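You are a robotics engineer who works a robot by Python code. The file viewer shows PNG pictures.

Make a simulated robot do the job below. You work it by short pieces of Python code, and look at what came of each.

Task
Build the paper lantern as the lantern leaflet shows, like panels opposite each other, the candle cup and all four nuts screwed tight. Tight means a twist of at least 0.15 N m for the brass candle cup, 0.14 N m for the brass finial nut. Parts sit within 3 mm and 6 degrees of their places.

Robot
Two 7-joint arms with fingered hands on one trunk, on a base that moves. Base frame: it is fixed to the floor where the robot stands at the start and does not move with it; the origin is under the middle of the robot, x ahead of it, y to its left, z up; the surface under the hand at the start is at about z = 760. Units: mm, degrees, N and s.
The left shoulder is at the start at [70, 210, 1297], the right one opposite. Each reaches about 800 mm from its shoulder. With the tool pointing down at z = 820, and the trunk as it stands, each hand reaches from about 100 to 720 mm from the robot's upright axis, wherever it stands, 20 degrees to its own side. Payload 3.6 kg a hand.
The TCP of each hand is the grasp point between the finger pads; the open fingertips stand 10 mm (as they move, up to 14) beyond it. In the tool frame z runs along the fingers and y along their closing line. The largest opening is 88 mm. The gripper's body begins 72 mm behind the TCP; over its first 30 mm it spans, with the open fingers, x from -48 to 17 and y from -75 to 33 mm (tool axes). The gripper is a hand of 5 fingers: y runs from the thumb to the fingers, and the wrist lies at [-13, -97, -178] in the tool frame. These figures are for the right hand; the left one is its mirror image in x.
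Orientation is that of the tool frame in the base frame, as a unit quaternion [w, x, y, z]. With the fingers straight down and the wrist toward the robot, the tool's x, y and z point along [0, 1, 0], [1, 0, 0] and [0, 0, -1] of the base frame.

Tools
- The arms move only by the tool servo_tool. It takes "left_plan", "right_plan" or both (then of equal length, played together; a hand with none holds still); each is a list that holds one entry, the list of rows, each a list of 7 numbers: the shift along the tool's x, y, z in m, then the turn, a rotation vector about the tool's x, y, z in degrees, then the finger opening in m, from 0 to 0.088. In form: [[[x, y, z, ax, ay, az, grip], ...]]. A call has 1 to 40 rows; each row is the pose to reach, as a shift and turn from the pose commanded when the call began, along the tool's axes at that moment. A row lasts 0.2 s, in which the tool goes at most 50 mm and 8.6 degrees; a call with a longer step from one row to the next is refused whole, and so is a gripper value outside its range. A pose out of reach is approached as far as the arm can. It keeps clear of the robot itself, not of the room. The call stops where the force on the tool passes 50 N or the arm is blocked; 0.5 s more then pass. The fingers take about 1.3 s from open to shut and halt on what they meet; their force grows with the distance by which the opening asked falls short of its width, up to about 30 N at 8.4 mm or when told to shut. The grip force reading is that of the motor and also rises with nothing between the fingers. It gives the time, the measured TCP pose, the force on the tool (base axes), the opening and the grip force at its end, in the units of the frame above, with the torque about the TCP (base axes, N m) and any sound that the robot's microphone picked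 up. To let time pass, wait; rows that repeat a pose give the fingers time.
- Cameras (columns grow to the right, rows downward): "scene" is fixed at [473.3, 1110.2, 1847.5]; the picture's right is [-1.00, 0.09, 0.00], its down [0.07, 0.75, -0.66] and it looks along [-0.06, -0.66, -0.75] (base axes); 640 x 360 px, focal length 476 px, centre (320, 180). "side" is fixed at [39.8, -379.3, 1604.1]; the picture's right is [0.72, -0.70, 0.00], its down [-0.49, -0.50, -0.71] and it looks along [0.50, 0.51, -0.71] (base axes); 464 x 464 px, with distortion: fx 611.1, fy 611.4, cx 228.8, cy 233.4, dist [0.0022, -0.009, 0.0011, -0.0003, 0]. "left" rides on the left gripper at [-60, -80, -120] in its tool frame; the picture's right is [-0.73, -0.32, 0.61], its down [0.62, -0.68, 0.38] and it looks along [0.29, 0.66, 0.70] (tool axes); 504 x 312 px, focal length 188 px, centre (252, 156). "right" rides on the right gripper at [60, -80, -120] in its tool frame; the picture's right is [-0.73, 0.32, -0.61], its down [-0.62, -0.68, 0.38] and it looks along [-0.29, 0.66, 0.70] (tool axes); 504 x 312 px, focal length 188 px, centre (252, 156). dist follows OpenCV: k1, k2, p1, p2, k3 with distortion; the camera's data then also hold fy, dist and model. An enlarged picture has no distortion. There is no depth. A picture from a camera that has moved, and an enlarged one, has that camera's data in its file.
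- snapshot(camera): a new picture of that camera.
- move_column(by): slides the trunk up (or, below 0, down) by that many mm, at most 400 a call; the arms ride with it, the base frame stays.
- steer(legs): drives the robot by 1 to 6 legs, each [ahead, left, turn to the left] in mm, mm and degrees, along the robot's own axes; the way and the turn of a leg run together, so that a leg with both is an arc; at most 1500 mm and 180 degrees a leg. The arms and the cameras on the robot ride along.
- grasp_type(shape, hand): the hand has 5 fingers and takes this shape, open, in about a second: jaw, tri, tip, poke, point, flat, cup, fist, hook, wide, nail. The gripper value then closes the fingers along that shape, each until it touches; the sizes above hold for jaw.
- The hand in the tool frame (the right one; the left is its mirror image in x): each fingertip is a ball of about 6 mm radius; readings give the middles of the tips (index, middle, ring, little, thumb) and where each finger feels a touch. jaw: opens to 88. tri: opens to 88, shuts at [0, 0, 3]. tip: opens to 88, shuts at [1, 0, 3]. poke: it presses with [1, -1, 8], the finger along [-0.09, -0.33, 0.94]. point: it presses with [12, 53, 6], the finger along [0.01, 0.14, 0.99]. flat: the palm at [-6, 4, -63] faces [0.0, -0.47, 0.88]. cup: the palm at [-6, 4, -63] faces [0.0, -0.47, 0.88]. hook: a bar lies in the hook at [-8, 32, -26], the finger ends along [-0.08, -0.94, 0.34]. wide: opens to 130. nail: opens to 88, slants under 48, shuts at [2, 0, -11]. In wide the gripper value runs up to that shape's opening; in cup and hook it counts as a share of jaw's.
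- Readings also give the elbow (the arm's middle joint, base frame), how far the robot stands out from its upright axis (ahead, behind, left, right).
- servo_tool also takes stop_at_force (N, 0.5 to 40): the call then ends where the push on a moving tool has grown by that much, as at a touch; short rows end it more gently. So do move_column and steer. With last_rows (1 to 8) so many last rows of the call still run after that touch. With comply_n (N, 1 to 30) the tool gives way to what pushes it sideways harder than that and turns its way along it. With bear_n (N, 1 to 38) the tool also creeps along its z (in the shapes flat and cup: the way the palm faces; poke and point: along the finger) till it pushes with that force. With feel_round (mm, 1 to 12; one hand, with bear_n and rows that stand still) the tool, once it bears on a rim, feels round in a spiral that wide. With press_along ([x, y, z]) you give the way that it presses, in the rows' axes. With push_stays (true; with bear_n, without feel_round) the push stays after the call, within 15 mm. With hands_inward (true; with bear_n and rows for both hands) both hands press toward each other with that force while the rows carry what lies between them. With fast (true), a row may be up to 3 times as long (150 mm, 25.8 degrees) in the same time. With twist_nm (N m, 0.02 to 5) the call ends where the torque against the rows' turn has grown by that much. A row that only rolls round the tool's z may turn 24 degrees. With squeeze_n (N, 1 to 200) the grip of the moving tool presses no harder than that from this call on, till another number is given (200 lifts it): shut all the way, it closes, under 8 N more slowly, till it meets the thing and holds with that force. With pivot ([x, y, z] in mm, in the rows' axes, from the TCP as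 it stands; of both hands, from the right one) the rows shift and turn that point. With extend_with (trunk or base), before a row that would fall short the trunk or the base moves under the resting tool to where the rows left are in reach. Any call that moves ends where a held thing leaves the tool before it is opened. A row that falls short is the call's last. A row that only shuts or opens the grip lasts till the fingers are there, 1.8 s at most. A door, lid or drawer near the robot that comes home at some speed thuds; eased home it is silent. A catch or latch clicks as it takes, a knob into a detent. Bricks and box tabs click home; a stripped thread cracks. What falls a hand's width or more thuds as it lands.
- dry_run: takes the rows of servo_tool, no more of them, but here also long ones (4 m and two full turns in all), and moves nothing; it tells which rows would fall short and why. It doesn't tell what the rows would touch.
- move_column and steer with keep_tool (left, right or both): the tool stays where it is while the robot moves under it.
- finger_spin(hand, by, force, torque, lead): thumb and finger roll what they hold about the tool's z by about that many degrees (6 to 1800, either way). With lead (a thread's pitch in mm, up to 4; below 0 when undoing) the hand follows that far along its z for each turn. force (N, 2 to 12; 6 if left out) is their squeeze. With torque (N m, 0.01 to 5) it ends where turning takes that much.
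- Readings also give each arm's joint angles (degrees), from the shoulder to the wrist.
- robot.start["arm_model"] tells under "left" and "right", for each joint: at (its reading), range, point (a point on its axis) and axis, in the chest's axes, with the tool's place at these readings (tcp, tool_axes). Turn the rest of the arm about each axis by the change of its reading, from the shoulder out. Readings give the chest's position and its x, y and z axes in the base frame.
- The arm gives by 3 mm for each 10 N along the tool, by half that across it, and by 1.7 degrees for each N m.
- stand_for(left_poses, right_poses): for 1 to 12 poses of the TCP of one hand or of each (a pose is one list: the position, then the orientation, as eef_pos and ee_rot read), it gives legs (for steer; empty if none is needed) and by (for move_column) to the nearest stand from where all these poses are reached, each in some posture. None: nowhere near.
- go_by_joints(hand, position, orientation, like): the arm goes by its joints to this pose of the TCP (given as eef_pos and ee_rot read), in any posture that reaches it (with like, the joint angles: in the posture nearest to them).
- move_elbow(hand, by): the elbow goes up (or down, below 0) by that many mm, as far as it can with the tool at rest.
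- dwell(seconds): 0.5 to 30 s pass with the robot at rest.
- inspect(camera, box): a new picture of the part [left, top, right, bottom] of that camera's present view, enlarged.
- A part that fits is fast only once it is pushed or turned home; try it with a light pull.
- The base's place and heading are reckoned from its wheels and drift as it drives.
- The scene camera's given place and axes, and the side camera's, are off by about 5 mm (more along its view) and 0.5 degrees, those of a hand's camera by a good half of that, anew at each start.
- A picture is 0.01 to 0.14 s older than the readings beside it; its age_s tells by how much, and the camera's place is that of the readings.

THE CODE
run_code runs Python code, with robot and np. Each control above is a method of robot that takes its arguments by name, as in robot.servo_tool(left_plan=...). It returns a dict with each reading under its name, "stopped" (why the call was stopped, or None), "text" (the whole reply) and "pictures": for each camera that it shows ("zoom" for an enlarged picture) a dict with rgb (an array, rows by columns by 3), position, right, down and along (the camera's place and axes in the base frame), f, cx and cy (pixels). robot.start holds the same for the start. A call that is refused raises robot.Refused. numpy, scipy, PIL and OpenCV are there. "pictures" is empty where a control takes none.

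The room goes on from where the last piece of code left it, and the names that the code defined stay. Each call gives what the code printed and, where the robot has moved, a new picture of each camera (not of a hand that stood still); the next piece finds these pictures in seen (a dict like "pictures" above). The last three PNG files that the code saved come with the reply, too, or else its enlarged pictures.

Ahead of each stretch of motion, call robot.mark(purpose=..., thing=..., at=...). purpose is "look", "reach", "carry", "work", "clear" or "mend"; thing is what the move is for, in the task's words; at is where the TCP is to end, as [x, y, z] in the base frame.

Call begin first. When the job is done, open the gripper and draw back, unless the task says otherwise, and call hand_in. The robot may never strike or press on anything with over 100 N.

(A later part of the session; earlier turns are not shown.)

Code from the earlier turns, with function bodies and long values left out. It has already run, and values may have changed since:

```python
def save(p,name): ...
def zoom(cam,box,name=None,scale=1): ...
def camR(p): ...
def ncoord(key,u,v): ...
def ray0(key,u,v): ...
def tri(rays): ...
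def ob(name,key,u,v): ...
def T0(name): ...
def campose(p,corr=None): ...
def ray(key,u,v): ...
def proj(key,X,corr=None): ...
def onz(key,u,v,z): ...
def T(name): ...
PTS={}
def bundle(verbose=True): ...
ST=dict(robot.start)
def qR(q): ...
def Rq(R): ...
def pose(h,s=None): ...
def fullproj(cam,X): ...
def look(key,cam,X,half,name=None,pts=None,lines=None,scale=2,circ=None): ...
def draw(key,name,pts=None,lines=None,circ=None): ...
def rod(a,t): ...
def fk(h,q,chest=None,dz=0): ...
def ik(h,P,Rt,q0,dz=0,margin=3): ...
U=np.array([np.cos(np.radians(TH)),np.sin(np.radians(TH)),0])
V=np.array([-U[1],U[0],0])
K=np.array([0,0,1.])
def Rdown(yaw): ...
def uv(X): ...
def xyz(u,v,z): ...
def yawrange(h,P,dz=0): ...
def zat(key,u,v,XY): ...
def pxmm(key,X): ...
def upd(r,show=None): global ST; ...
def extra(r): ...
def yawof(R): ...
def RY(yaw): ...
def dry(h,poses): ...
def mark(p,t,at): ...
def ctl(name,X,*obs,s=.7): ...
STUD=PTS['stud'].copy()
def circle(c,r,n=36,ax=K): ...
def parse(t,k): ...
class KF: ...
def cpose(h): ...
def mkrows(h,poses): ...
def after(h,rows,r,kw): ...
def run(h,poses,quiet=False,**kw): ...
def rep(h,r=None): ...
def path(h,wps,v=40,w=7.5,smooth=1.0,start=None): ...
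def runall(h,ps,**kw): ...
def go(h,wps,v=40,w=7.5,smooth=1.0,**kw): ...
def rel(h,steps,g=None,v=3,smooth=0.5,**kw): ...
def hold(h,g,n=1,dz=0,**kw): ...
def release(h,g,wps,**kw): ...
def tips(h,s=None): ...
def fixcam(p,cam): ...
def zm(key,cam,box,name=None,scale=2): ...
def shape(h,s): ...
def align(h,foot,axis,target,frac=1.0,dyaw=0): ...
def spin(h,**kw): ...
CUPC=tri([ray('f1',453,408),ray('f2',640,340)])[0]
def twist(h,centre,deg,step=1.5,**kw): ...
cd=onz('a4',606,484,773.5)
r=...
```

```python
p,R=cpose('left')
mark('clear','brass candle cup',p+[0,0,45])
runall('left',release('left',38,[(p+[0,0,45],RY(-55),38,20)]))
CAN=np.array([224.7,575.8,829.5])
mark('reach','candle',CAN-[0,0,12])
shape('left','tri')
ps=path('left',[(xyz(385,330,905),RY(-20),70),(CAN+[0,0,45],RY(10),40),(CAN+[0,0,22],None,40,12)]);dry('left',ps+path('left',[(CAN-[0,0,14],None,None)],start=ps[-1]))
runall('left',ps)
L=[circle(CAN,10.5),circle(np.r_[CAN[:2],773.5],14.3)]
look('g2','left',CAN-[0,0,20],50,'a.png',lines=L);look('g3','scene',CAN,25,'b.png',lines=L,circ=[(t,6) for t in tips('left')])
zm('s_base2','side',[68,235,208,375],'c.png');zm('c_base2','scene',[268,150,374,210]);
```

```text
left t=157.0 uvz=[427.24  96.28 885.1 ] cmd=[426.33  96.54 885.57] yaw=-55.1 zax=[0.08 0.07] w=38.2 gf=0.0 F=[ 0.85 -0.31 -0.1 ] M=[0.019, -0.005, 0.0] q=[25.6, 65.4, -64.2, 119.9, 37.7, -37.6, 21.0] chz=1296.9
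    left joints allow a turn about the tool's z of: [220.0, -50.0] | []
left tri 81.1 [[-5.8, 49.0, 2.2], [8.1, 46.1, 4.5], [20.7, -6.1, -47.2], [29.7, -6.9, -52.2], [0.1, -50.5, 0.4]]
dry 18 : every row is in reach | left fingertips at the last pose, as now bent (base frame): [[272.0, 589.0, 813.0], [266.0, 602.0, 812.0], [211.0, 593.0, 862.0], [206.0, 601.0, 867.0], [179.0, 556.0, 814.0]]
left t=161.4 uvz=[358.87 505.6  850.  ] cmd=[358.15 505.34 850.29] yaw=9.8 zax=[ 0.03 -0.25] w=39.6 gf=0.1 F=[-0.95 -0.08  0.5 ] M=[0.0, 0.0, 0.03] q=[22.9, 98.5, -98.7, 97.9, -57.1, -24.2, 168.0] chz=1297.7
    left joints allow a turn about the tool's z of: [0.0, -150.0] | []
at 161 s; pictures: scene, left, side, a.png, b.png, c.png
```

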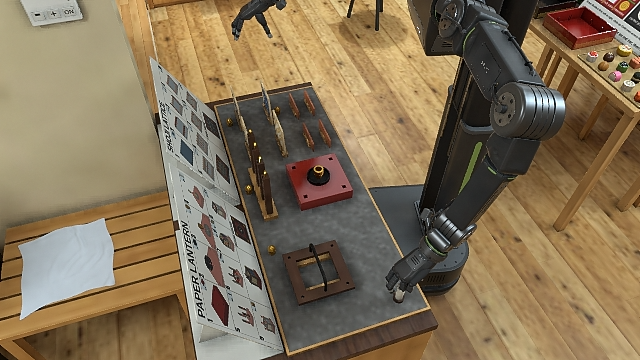

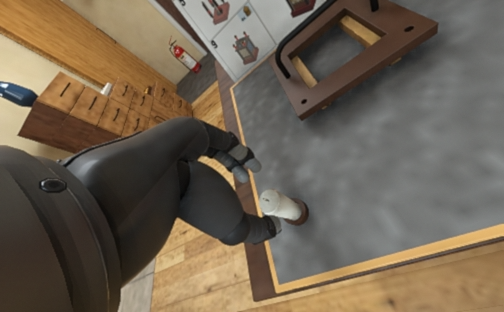

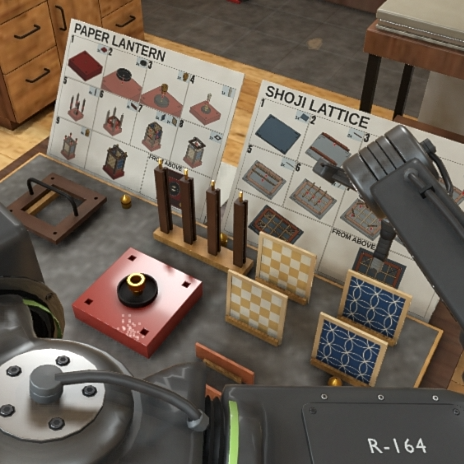

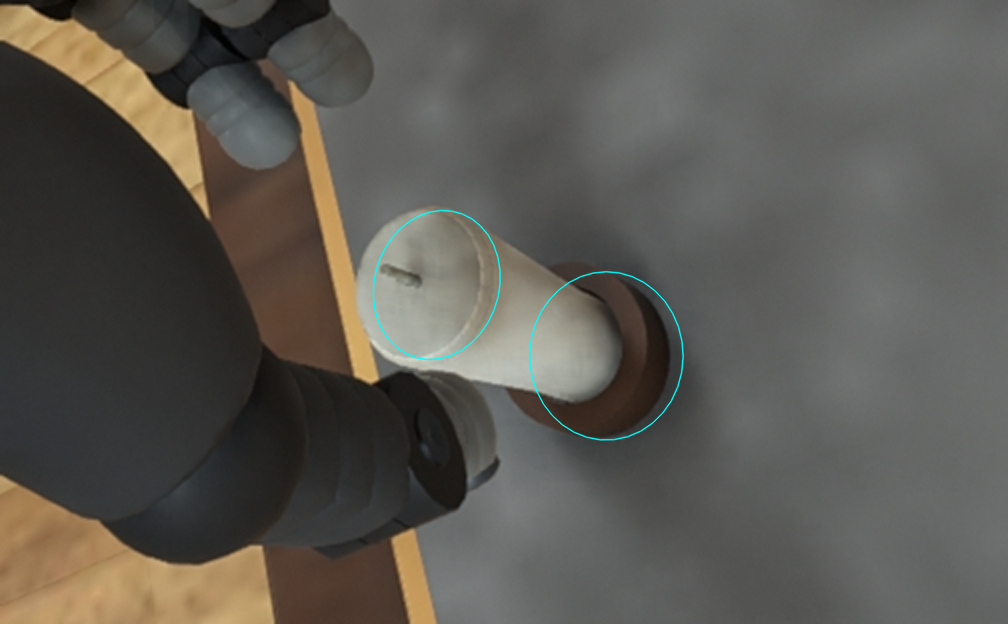

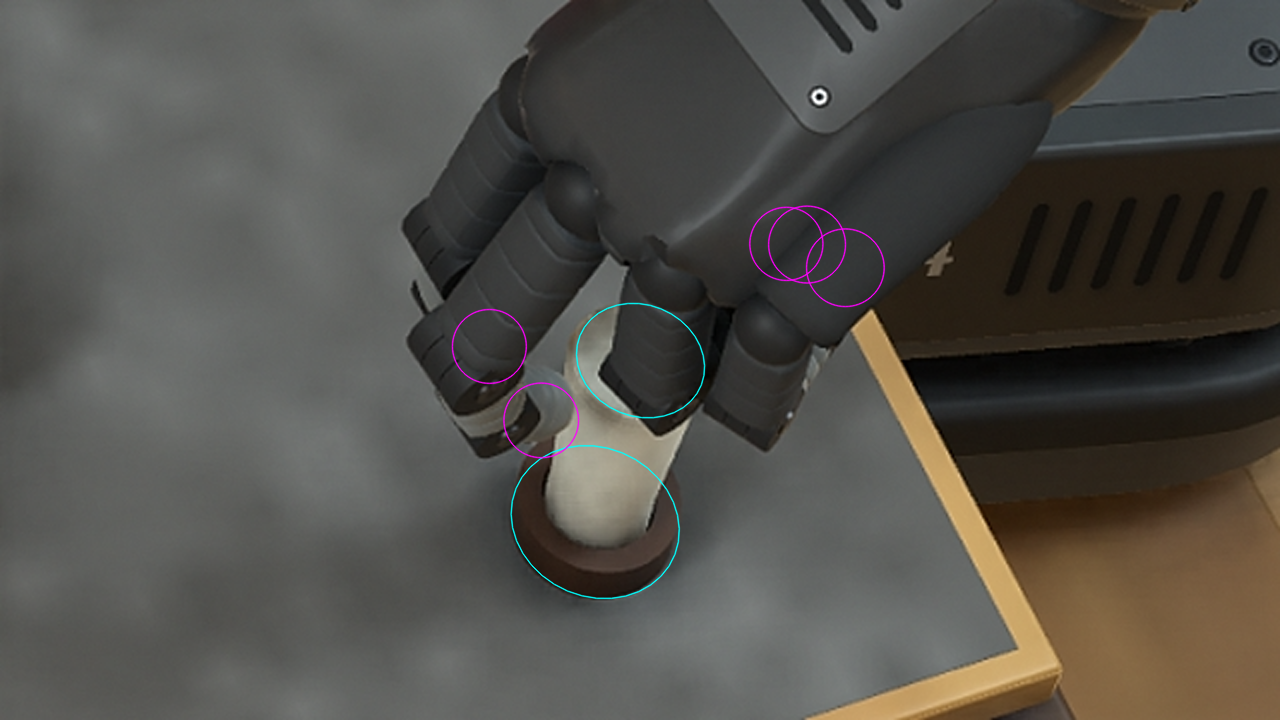

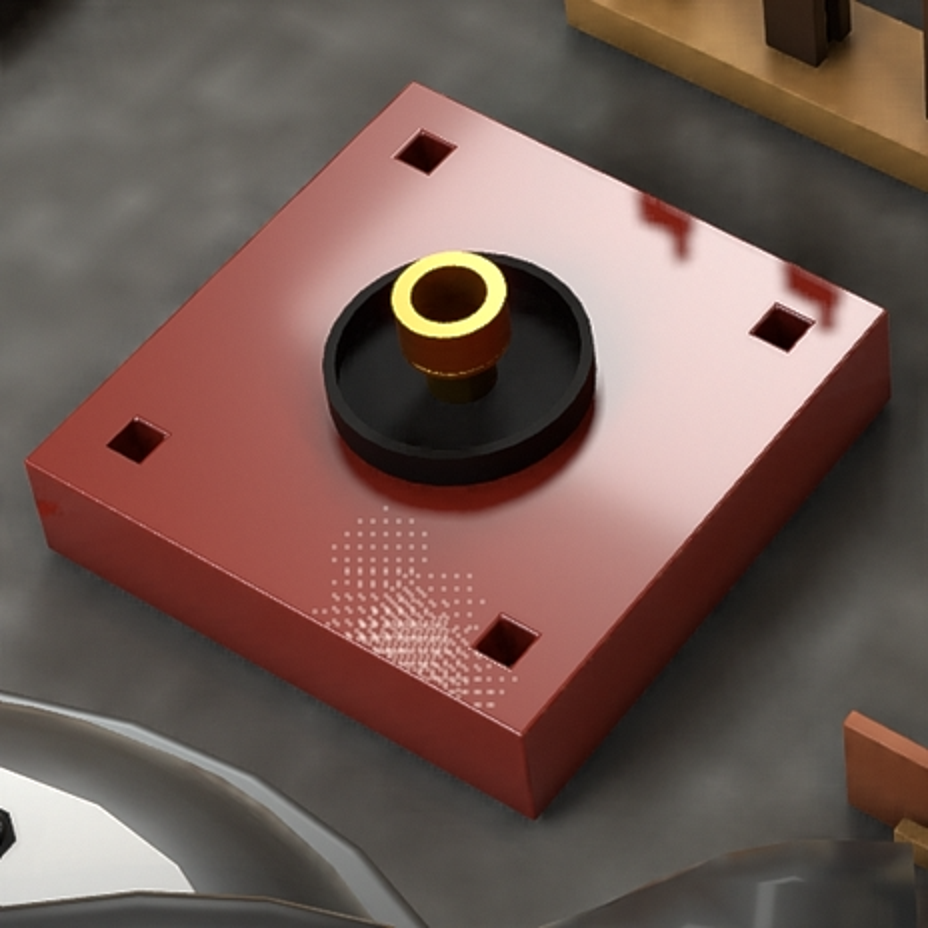

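```python
X,e=tri([ray('g2',418,282),ray('g1',667,242)]);print(uv(X),e)
CAN=X
p2=np.r_[CAN[:2],CAN[2]-11]+RY(10)@np.array([0,-0.3,0])
ps=path('left',[(p2+[0,0,20],RY(8),40,8),(p2,None,40,10)],smooth=0.7); ps.append((ps[-1][0],ps[-1][1],0))
run('left',ps,squeeze_n=8);print(ST['left_fingertips'])
L=[circle(CAN,10.5),circle(np.r_[CAN[:2],773.5],14.3)]
look('g2b','left',CAN-[0,0,20],50,'a.png',lines=L);look('g3','scene',CAN,25,'b.png',lines=L,circ=[(t,6) for t in tips('left')])
```

```text
[357.21 506.12 831.44] [0.52, 0.52]
left t=164.7 uvz=[355.35 505.54 820.7 ] cmd=[356.31 505.87 820.53] yaw=8.0 zax=[ 0.01 -0.02] w=16.2 gf=7.7 F=[ 0.12  0.07 -0.8 ] M=[-0.01, -0.039, -0.01] q=[22.0, 93.2, -100.5, 92.4, -62.1, -26.4, 172.2] chz=1297.7
    left joints allow a turn about the tool's z of: [0.0, -150.0] | ['left_touch: [[-4.8, 8.1, 3.1], [4.7, 10.1, 2.9], -, -, [0.4, -10.3, 2.2]]']
[[-7.3, 11.6, 2.6], [7.1, 14.1, 2.8], [20.8, -5.8, -51.3], [30.9, -7.0, -56.4], [-0.3, -14.8, 1.3]]
at 165 s; pictures: scene, left, side, a.png, b.png
```

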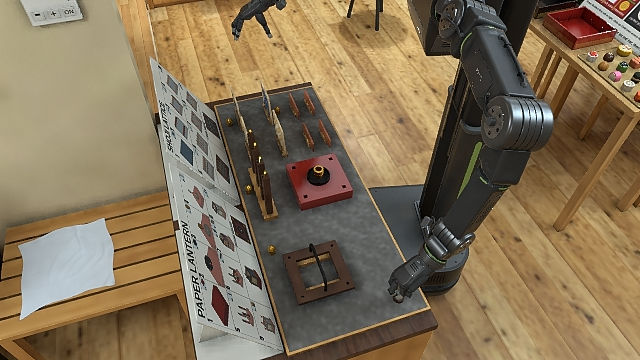

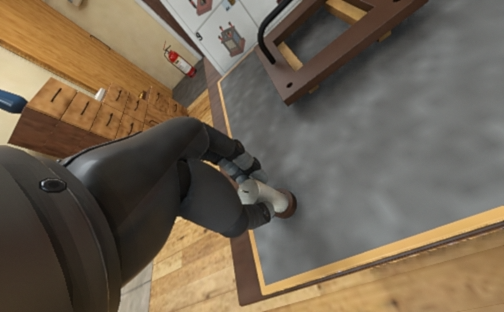

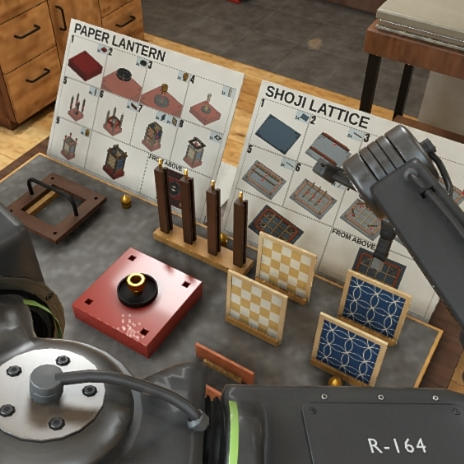

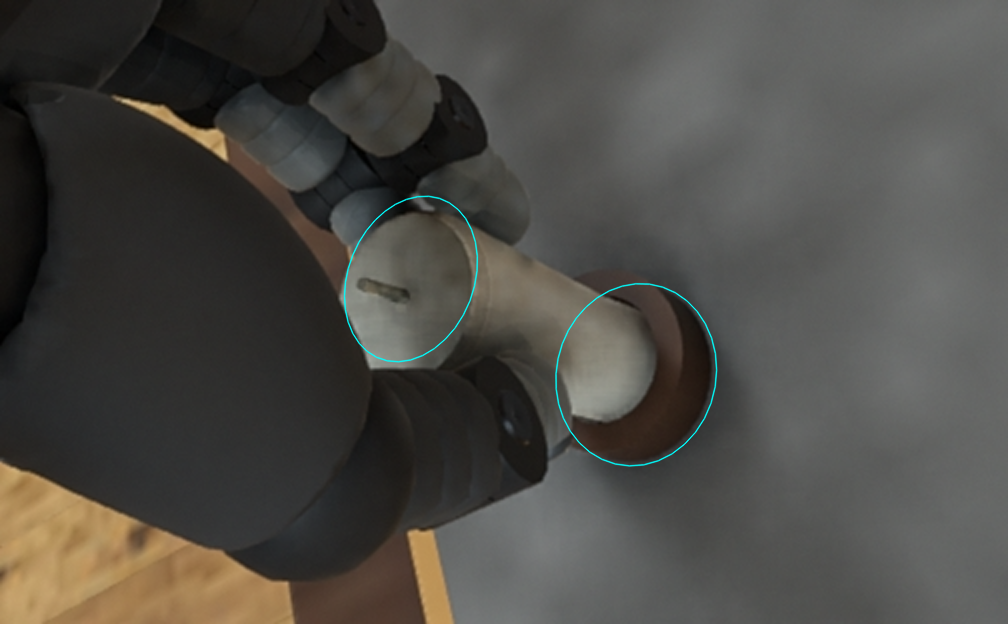

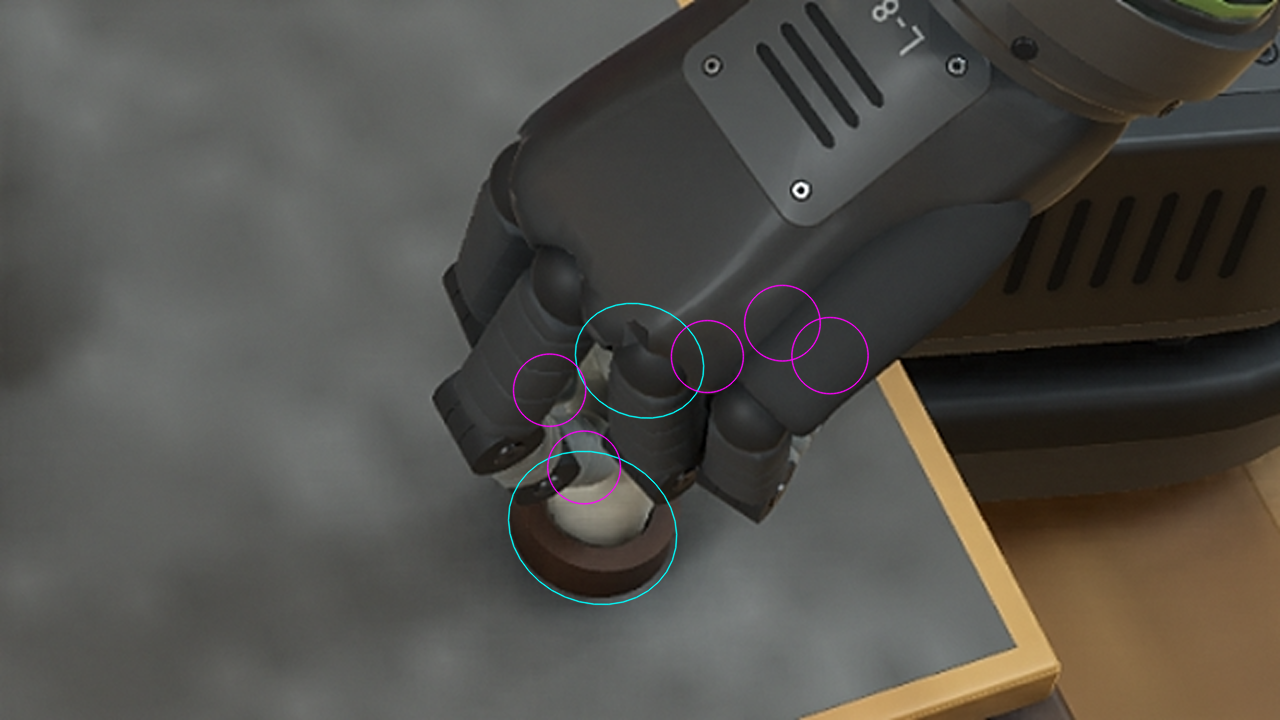

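```python
p,R=cpose('left'); Rt=RY(-25); off=np.array([0.7,-0.3,46.5])
tg=CUPC+[0,0,6]-Rt@off
mark('carry','candle',tg-[0,0,18])
ps=path('left',[(p+[0,0,30],None,0,10),(xyz(375,400,915),RY(-5),0),(tg+[0,0,15],Rt,0),(tg,None,0,10)]);dry('left',ps)
runall('left',ps)
p,R=cpose('left'); b=p+R@off
L=[circle(b,8.3),circle(b+[0,0,57],10.7),circle(CUPC,9.3)]
look('f1','side',CUPC+[0,0,30],30,'a.png',lines=L);look('f2','scene',CUPC+[0,0,25],18,'b.png',lines=L);look('f3','left',CUPC+[0,0,25],45,'c.png',lines=L)
```

```text
dry 18 : every row is in reach | left fingertips at the last pose, as now bent (base frame): [[400.0, 186.0, 896.0], [405.0, 200.0, 896.0], [389.0, 217.0, 950.0], [389.0, 227.0, 955.0], [376.0, 199.0, 897.0]]
left t=168.8 uvz=[426.32  94.66 899.1 ] cmd=[426.52  95.5  898.92] yaw=-24.9 zax=[0.05 0.01] w=16.2 gf=8.4 F=[0.44 0.51 0.2 ] M=[-0.0, 0.041, -0.01] q=[19.3, 60.8, -59.5, 128.0, 12.7, -60.5, 61.5] chz=1297.5
    left joints allow a turn about the tool's z of: [250.0, -20.0] | ['left_touch: [[-5.1, 7.5, 3.2], [6.0, 10.2, 2.7], -, -, [0.2, -11.2, 2.5]]']
at 169 s; pictures: scene, left, side, a.png, b.png, c.png
```

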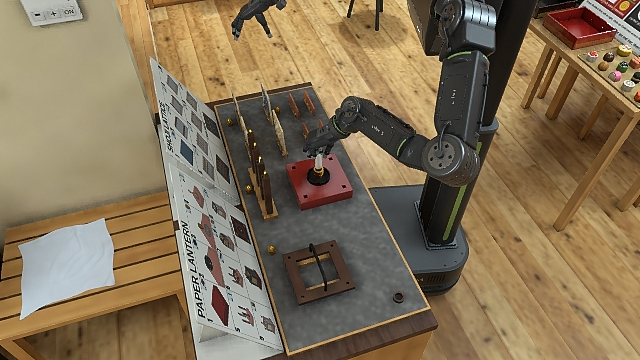

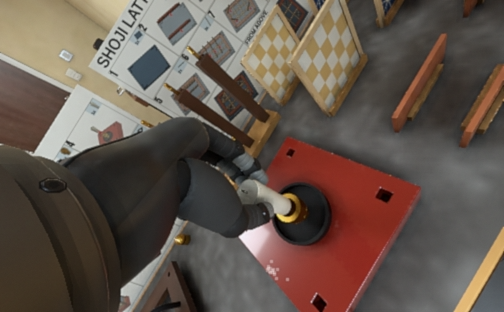

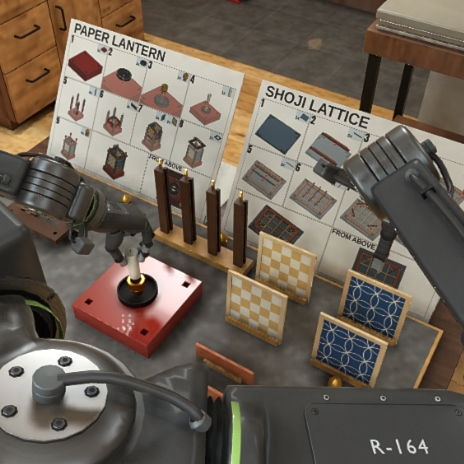

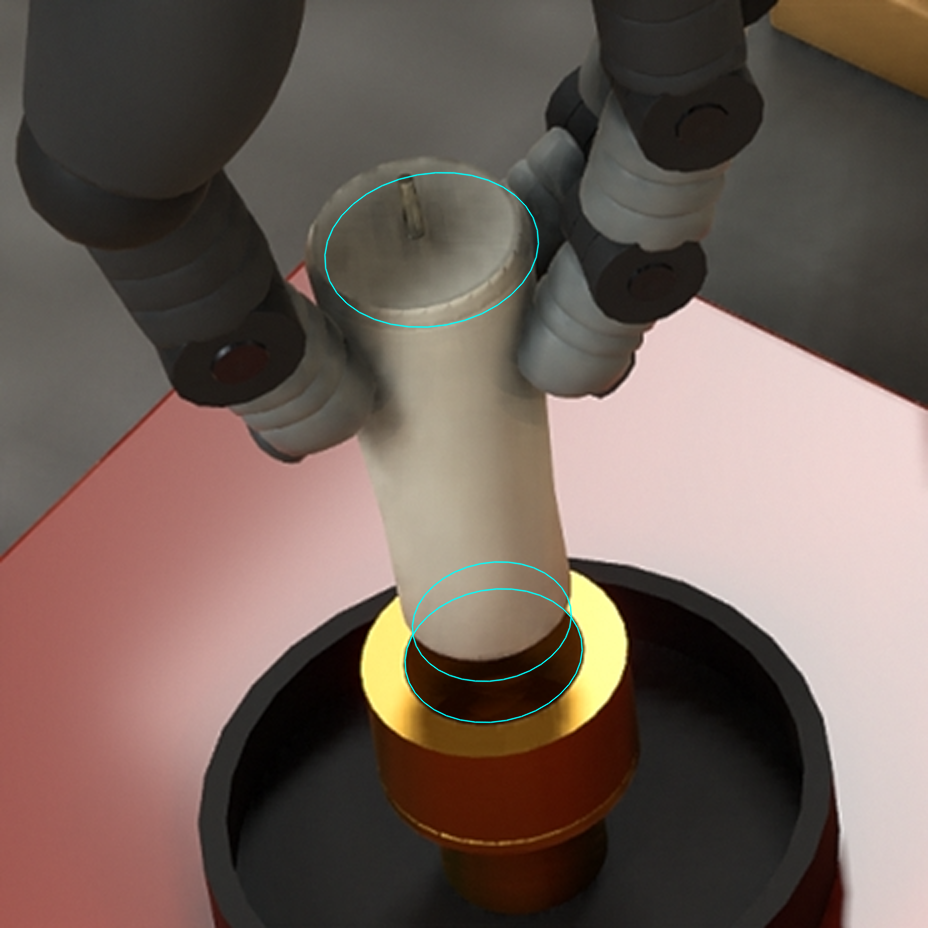

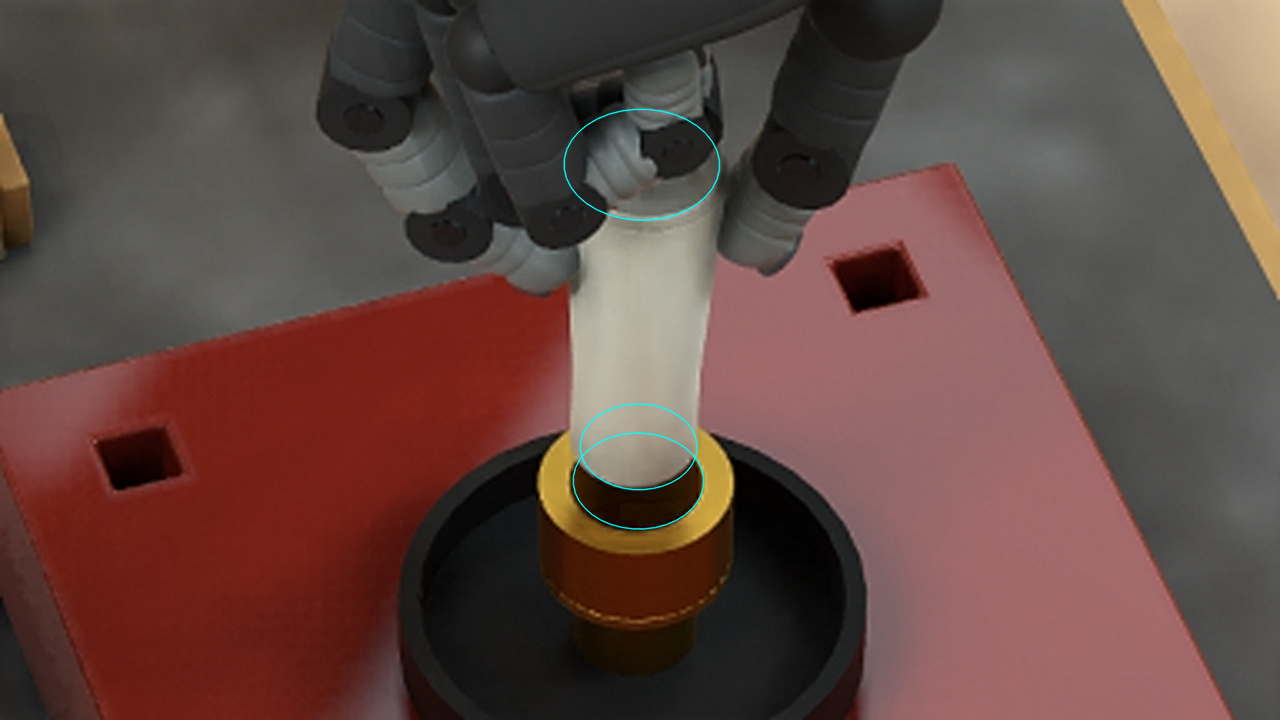

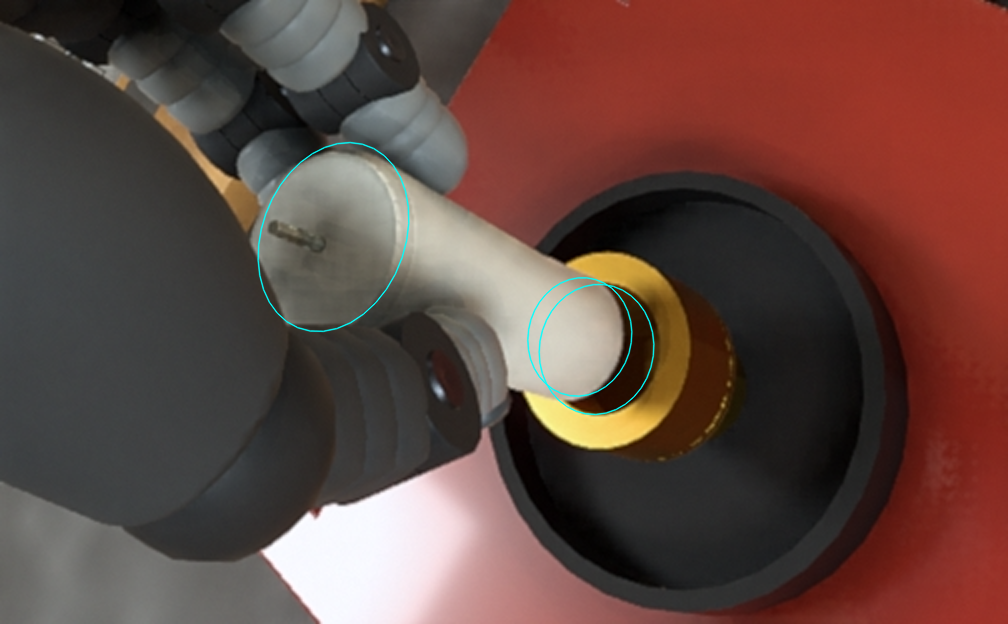

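```python
b,e=tri([ray('f1',485,600),ray('f2',635,445)]);t,e2=tri([ray('f1',418,236),ray('f2',647,174)]);c,e3=tri([ray('f1',494,656),ray('f2',636.5,481)])
print(uv(b),e,uv(t),e2,uv(c),e3)
CUPC=c
p2,R2=align('left',b,t-b,CUPC+[0,0,2],0.8)
r=go('left',[(p2,R2,0,2.5),(p2-[0,0,20],None,0,2)],smooth=0.5,stop_at_force=4)
look('f1','side',CUPC+[0,0,20],30,'a.png');look('f2','scene',CUPC+[0,0,15],18,'b.png')
```

```text
[427.46  97.51 854.28] [0.11, 0.11] [426.8   98.43 909.8 ] [0.24, 0.24] [426.99  97.02 846.09] [0.13, 0.13]
   (pose differs from commanded) [-0.22  1.18  4.76] [-0.1  -0.05  0.17]
left t=171.9 uvz=[426.25  95.6  878.4 ] cmd=[426.25  95.59 878.34] yaw=-24.8 zax=[-0.46  0.7 ] w=13.6 gf=8.0 F=[0.46 1.02 2.1 ] M=[-0.015, 0.024, -0.03] q=[18.2, 58.5, -60.3, 124.5, 10.9, -59.2, 61.0] chz=1297.4
    left joints allow a turn about the tool's z of: [240.0, -20.0] | stopped in row 13 (left hand): the force on the tool changed by as much as was asked; the commanded pose now lies on the row's line, as far along as the tool got | ['left_touch: [[-4.5, 6.6, 2.6], [4.8, 10.2, 2.6], -, -, [0.5, -10.7, 2.5]]']
at 172 s; pictures: scene, left, side, a.png, b.png
```

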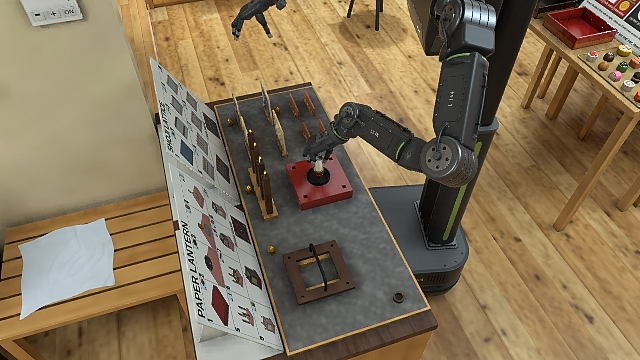

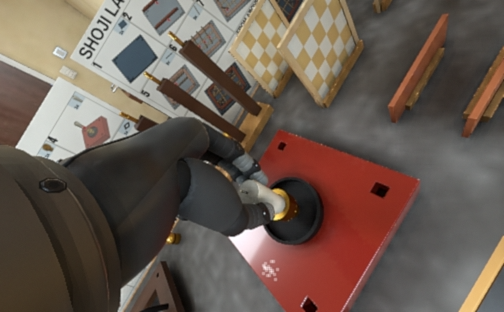

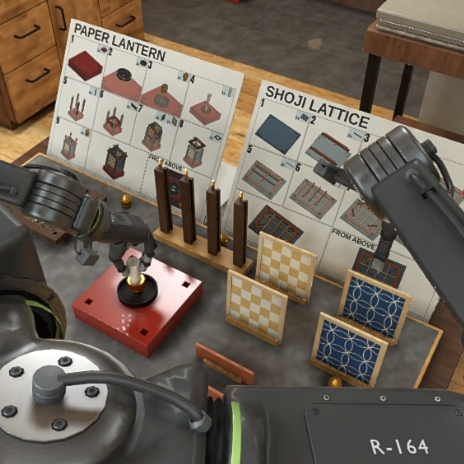

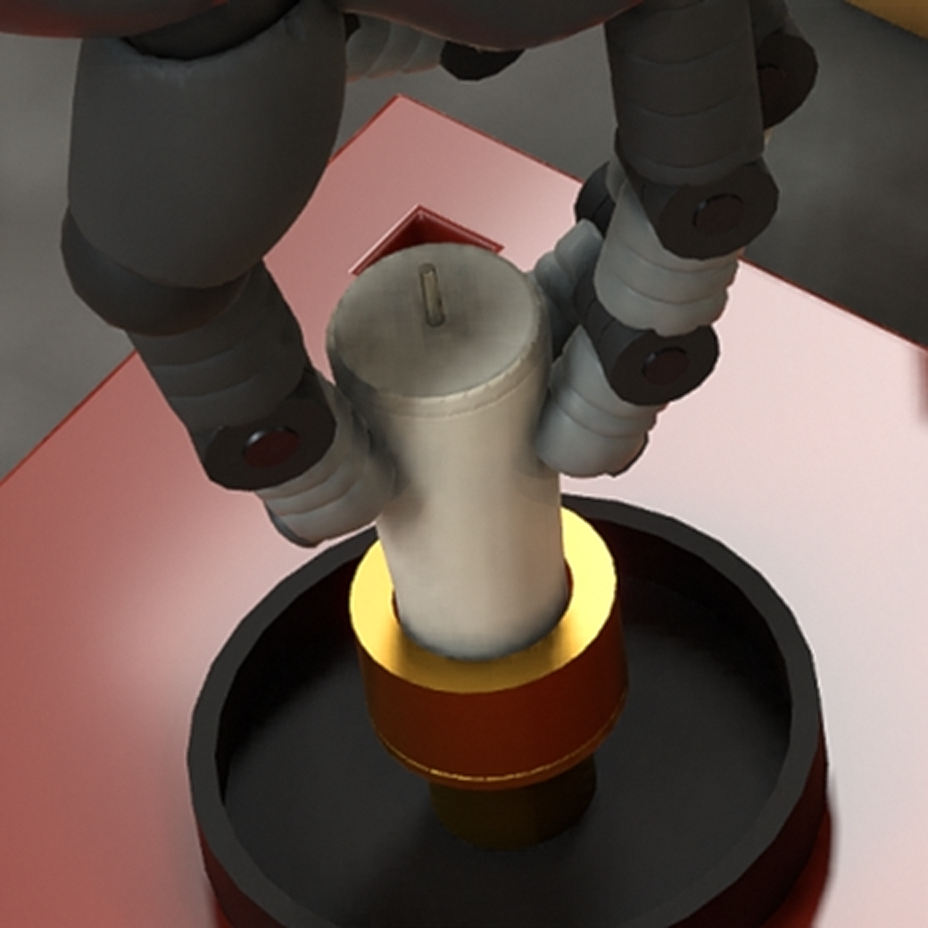

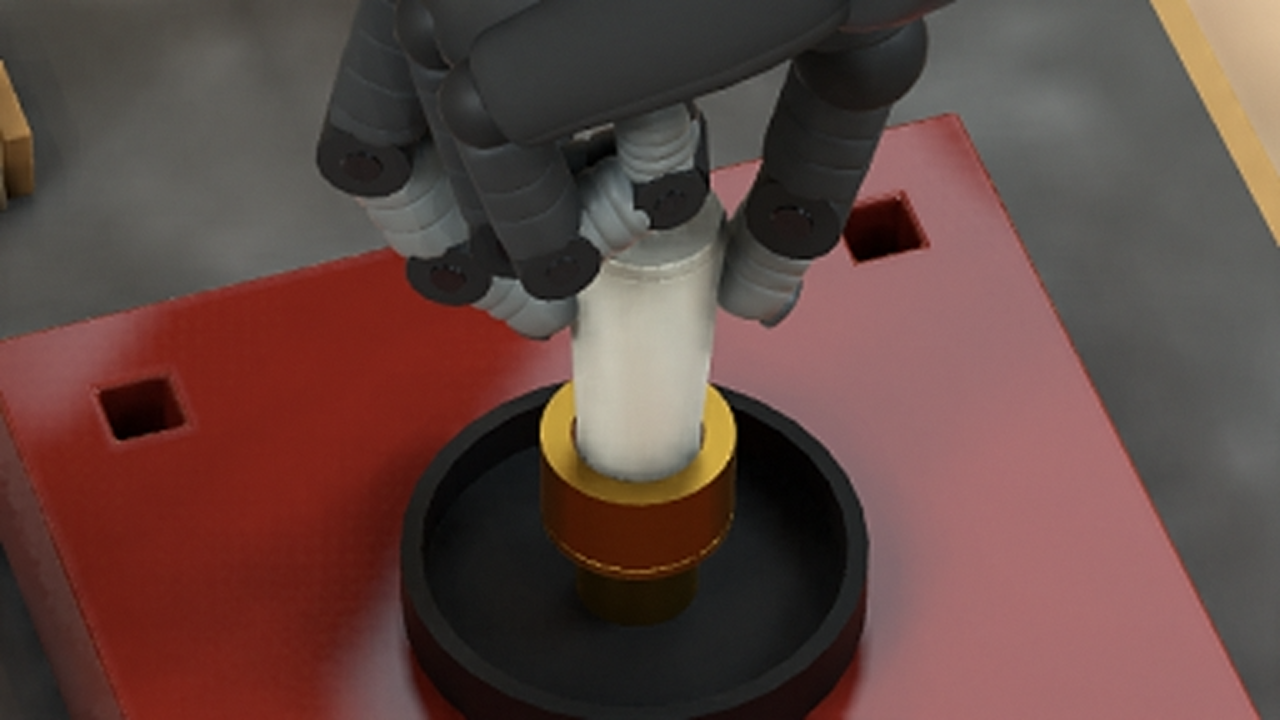

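```python
for n in ['p1','p2','p3','p4','hFL','hFR','hNL','hNR']: print(n,uv(PTS[n]))
p,R=cpose('left')
mark('clear','candle',p+[0,0,45])
runall('left',release('left',36,[(p+[0,0,45],RY(-20),36,20)]))
P1=PTS['p1'].copy()
mark('reach','post',P1-[0,0,32])
ps=path('left',[(xyz(540,145,985),RY(-5),36),(P1+[0,0,22],RY(0),34,25),(P1+[0,0,-2],None,34,10)]);dry('left',ps)
runall('left',ps)
def sq(c,hw,yaw=0):
    D=rod(K,np.radians(yaw)); return [c+D@(a*hw*U+b*hw*V) for a,b in[(1,1),(1,-1),(-1,-1),(-1,1),(1,1)]]
def viewgrip(h,X,L=None,pts=None,hs=(25,16,45)):
    cs=[(t,6) for t in tips(h)[[0,1,4]]]
    look('f1','side',X,hs[0],'a.png',lines=L,pts=pts,circ=cs);look('f2','scene',X,hs[1],'b.png',lines=L,pts=pts,circ=cs);look('f3',h,X,hs[2],'c.png',lines=L,pts=pts,circ=cs)
viewgrip('left',P1-[0,0,10],[sq(P1-[0,0,19.8],8.6)],[P1])
```

```text
p1 [591.32 159.06 958.52]
p2 [591.27 105.18 958.39]
p3 [591.21  51.57 958.51]
p4 [591.1   -2.4  958.72]
hFL [484.15 154.14 811.69]
hFR [484.47  39.1  811.5 ]
hNL [369.37 154.38 811.64]
hNR [368.86  38.96 811.81]
left t=174.8 uvz=[425.01  94.78 922.4 ] cmd=[425.66  95.13 922.87] yaw=-20.0 zax=[-0.09  0.12] w=35.1 gf=0.0 F=[-0.34 -0.53 -0.2 ] M=[0.017, 0.027, -0.02] q=[19.7, 60.2, -57.0, 131.8, 14.1, -67.9, 64.1] chz=1297.5
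    left joints allow a turn about the tool's z of: [250.0, -10.0] | []
dry 11 : every row is in reach | left fingertips at the last pose, as now bent (base frame): [[561.0, 295.0, 953.0], [558.0, 309.0, 954.0], [526.0, 315.0, 1003.0], [522.0, 324.0, 1009.0], [512.0, 290.0, 954.0]]
left t=177.5 uvz=[592.67 159.49 956.3 ] cmd=[591.92 159.2  956.26] yaw=-0.0 zax=[-0.1  -0.02] w=33.3 gf=0.1 F=[ 0.78  0.22 -0.5 ] M=[0.01, 0.039, 0.0] q=[34.9, 55.2, -48.6, 105.5, 30.1, -68.9, 59.0] chz=1297.3
    left joints allow a turn about the tool's z of: [120.0, -20.0] | []
at 177 s; pictures: scene, left, side, a.png, b.png, c.png
```

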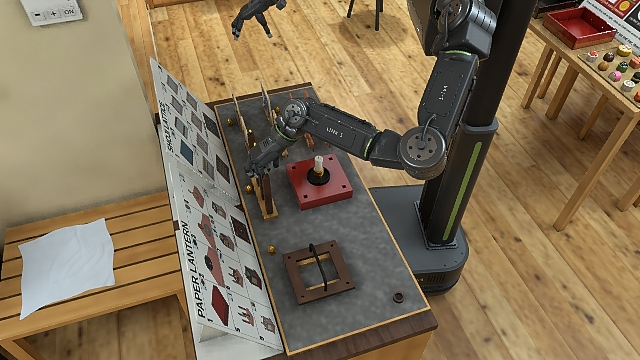

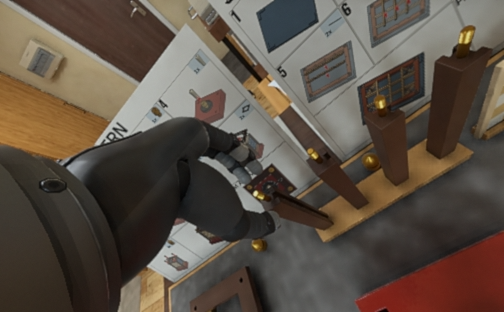

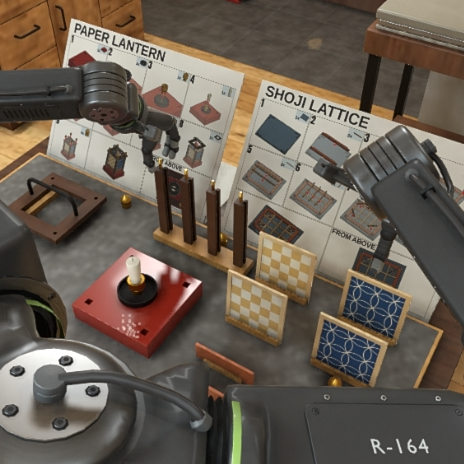

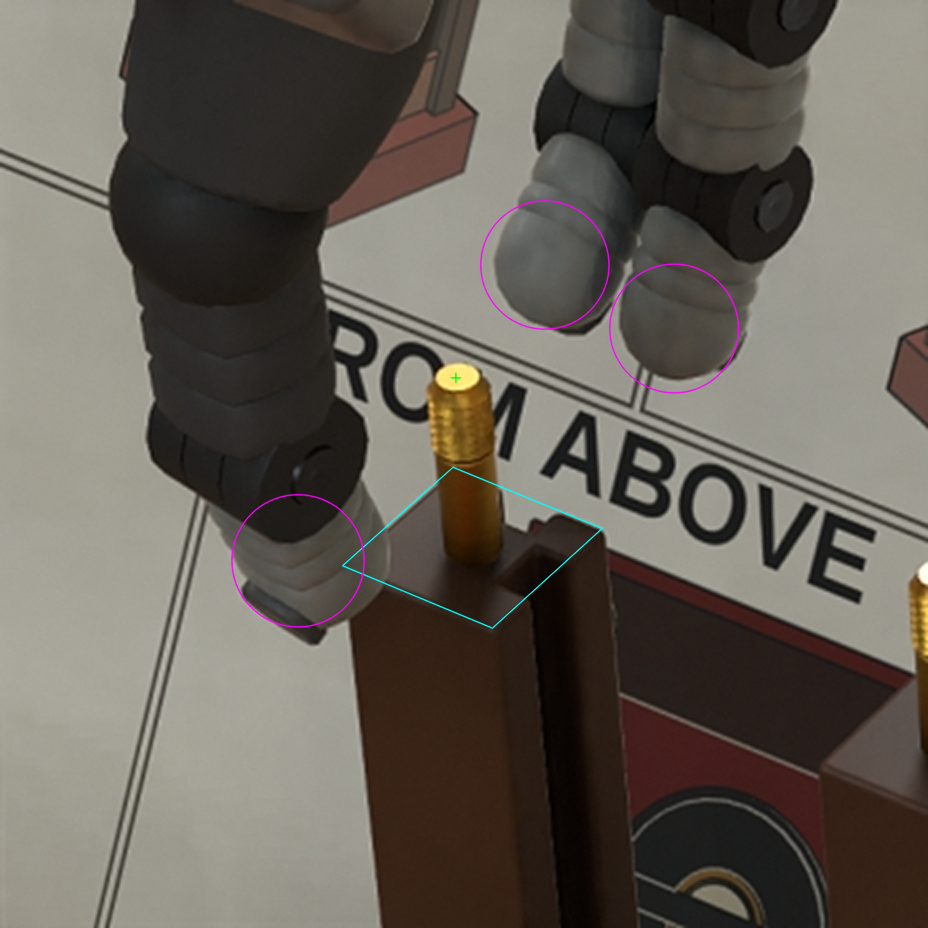

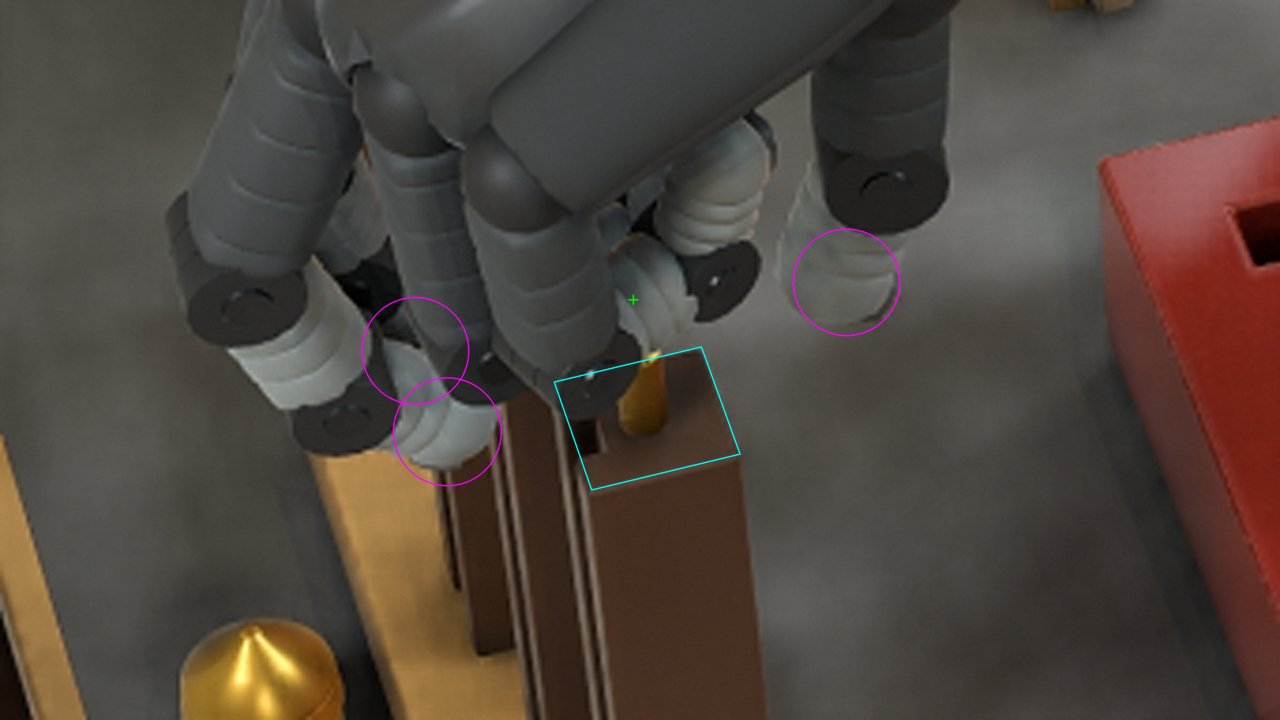

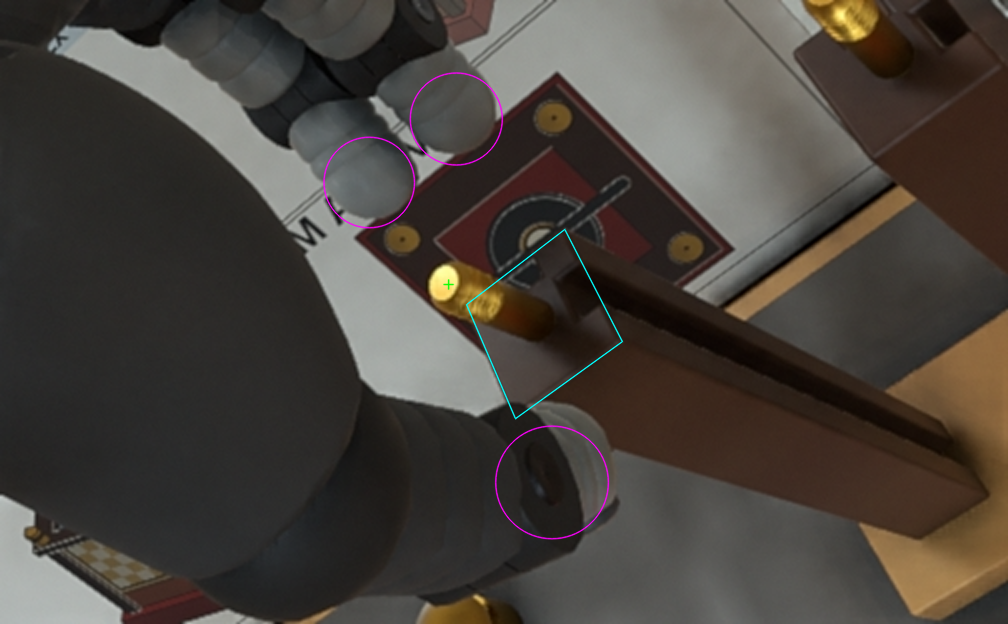

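```python
def down_grip(h,p2,R2=None,sq_n=12,v=12,g=None):
    ps=path(h,[(p2,R2,g,v)],smooth=0.7); ps.append((ps[-1][0],ps[-1][1],0))
    r=run(h,ps,squeeze_n=sq_n); f=ST[h+'_fingertips']; print('    tips',f[0],f[1],f[4]); return r
p,R=cpose('left')
down_grip('left',p+xyz(-1.2,0.5,-29))
viewgrip('left',P1-[0,0,20],[sq(P1-[0,0,19.8],8.6)],[P1])
```

```text
left t=180.0 uvz=[590.97 160.12 928.7 ] cmd=[590.79 159.82 927.69] yaw=-0.0 zax=[-0.11 -0.02] w=10.7 gf=12.0 F=[ 0.66 -0.27  0.2 ] M=[-0.012, -0.007, 0.04] q=[32.4, 53.8, -49.5, 102.7, 27.1, -65.4, 59.8] chz=1297.3
    left joints allow a turn about the tool's z of: [120.0, -20.0] | ['left_touch: [[-6.5, 8.4, 3.7], [6.7, 8.6, 3.1], -, -, [0.3, -8.6, 3.1]]']
    tips [-7.0, 12.5, 4.6] [6.4, 12.2, 3.3] [-0.3, -12.9, 2.2]
at 180 s; pictures: scene, left, side, a.png, b.png, c.png
```

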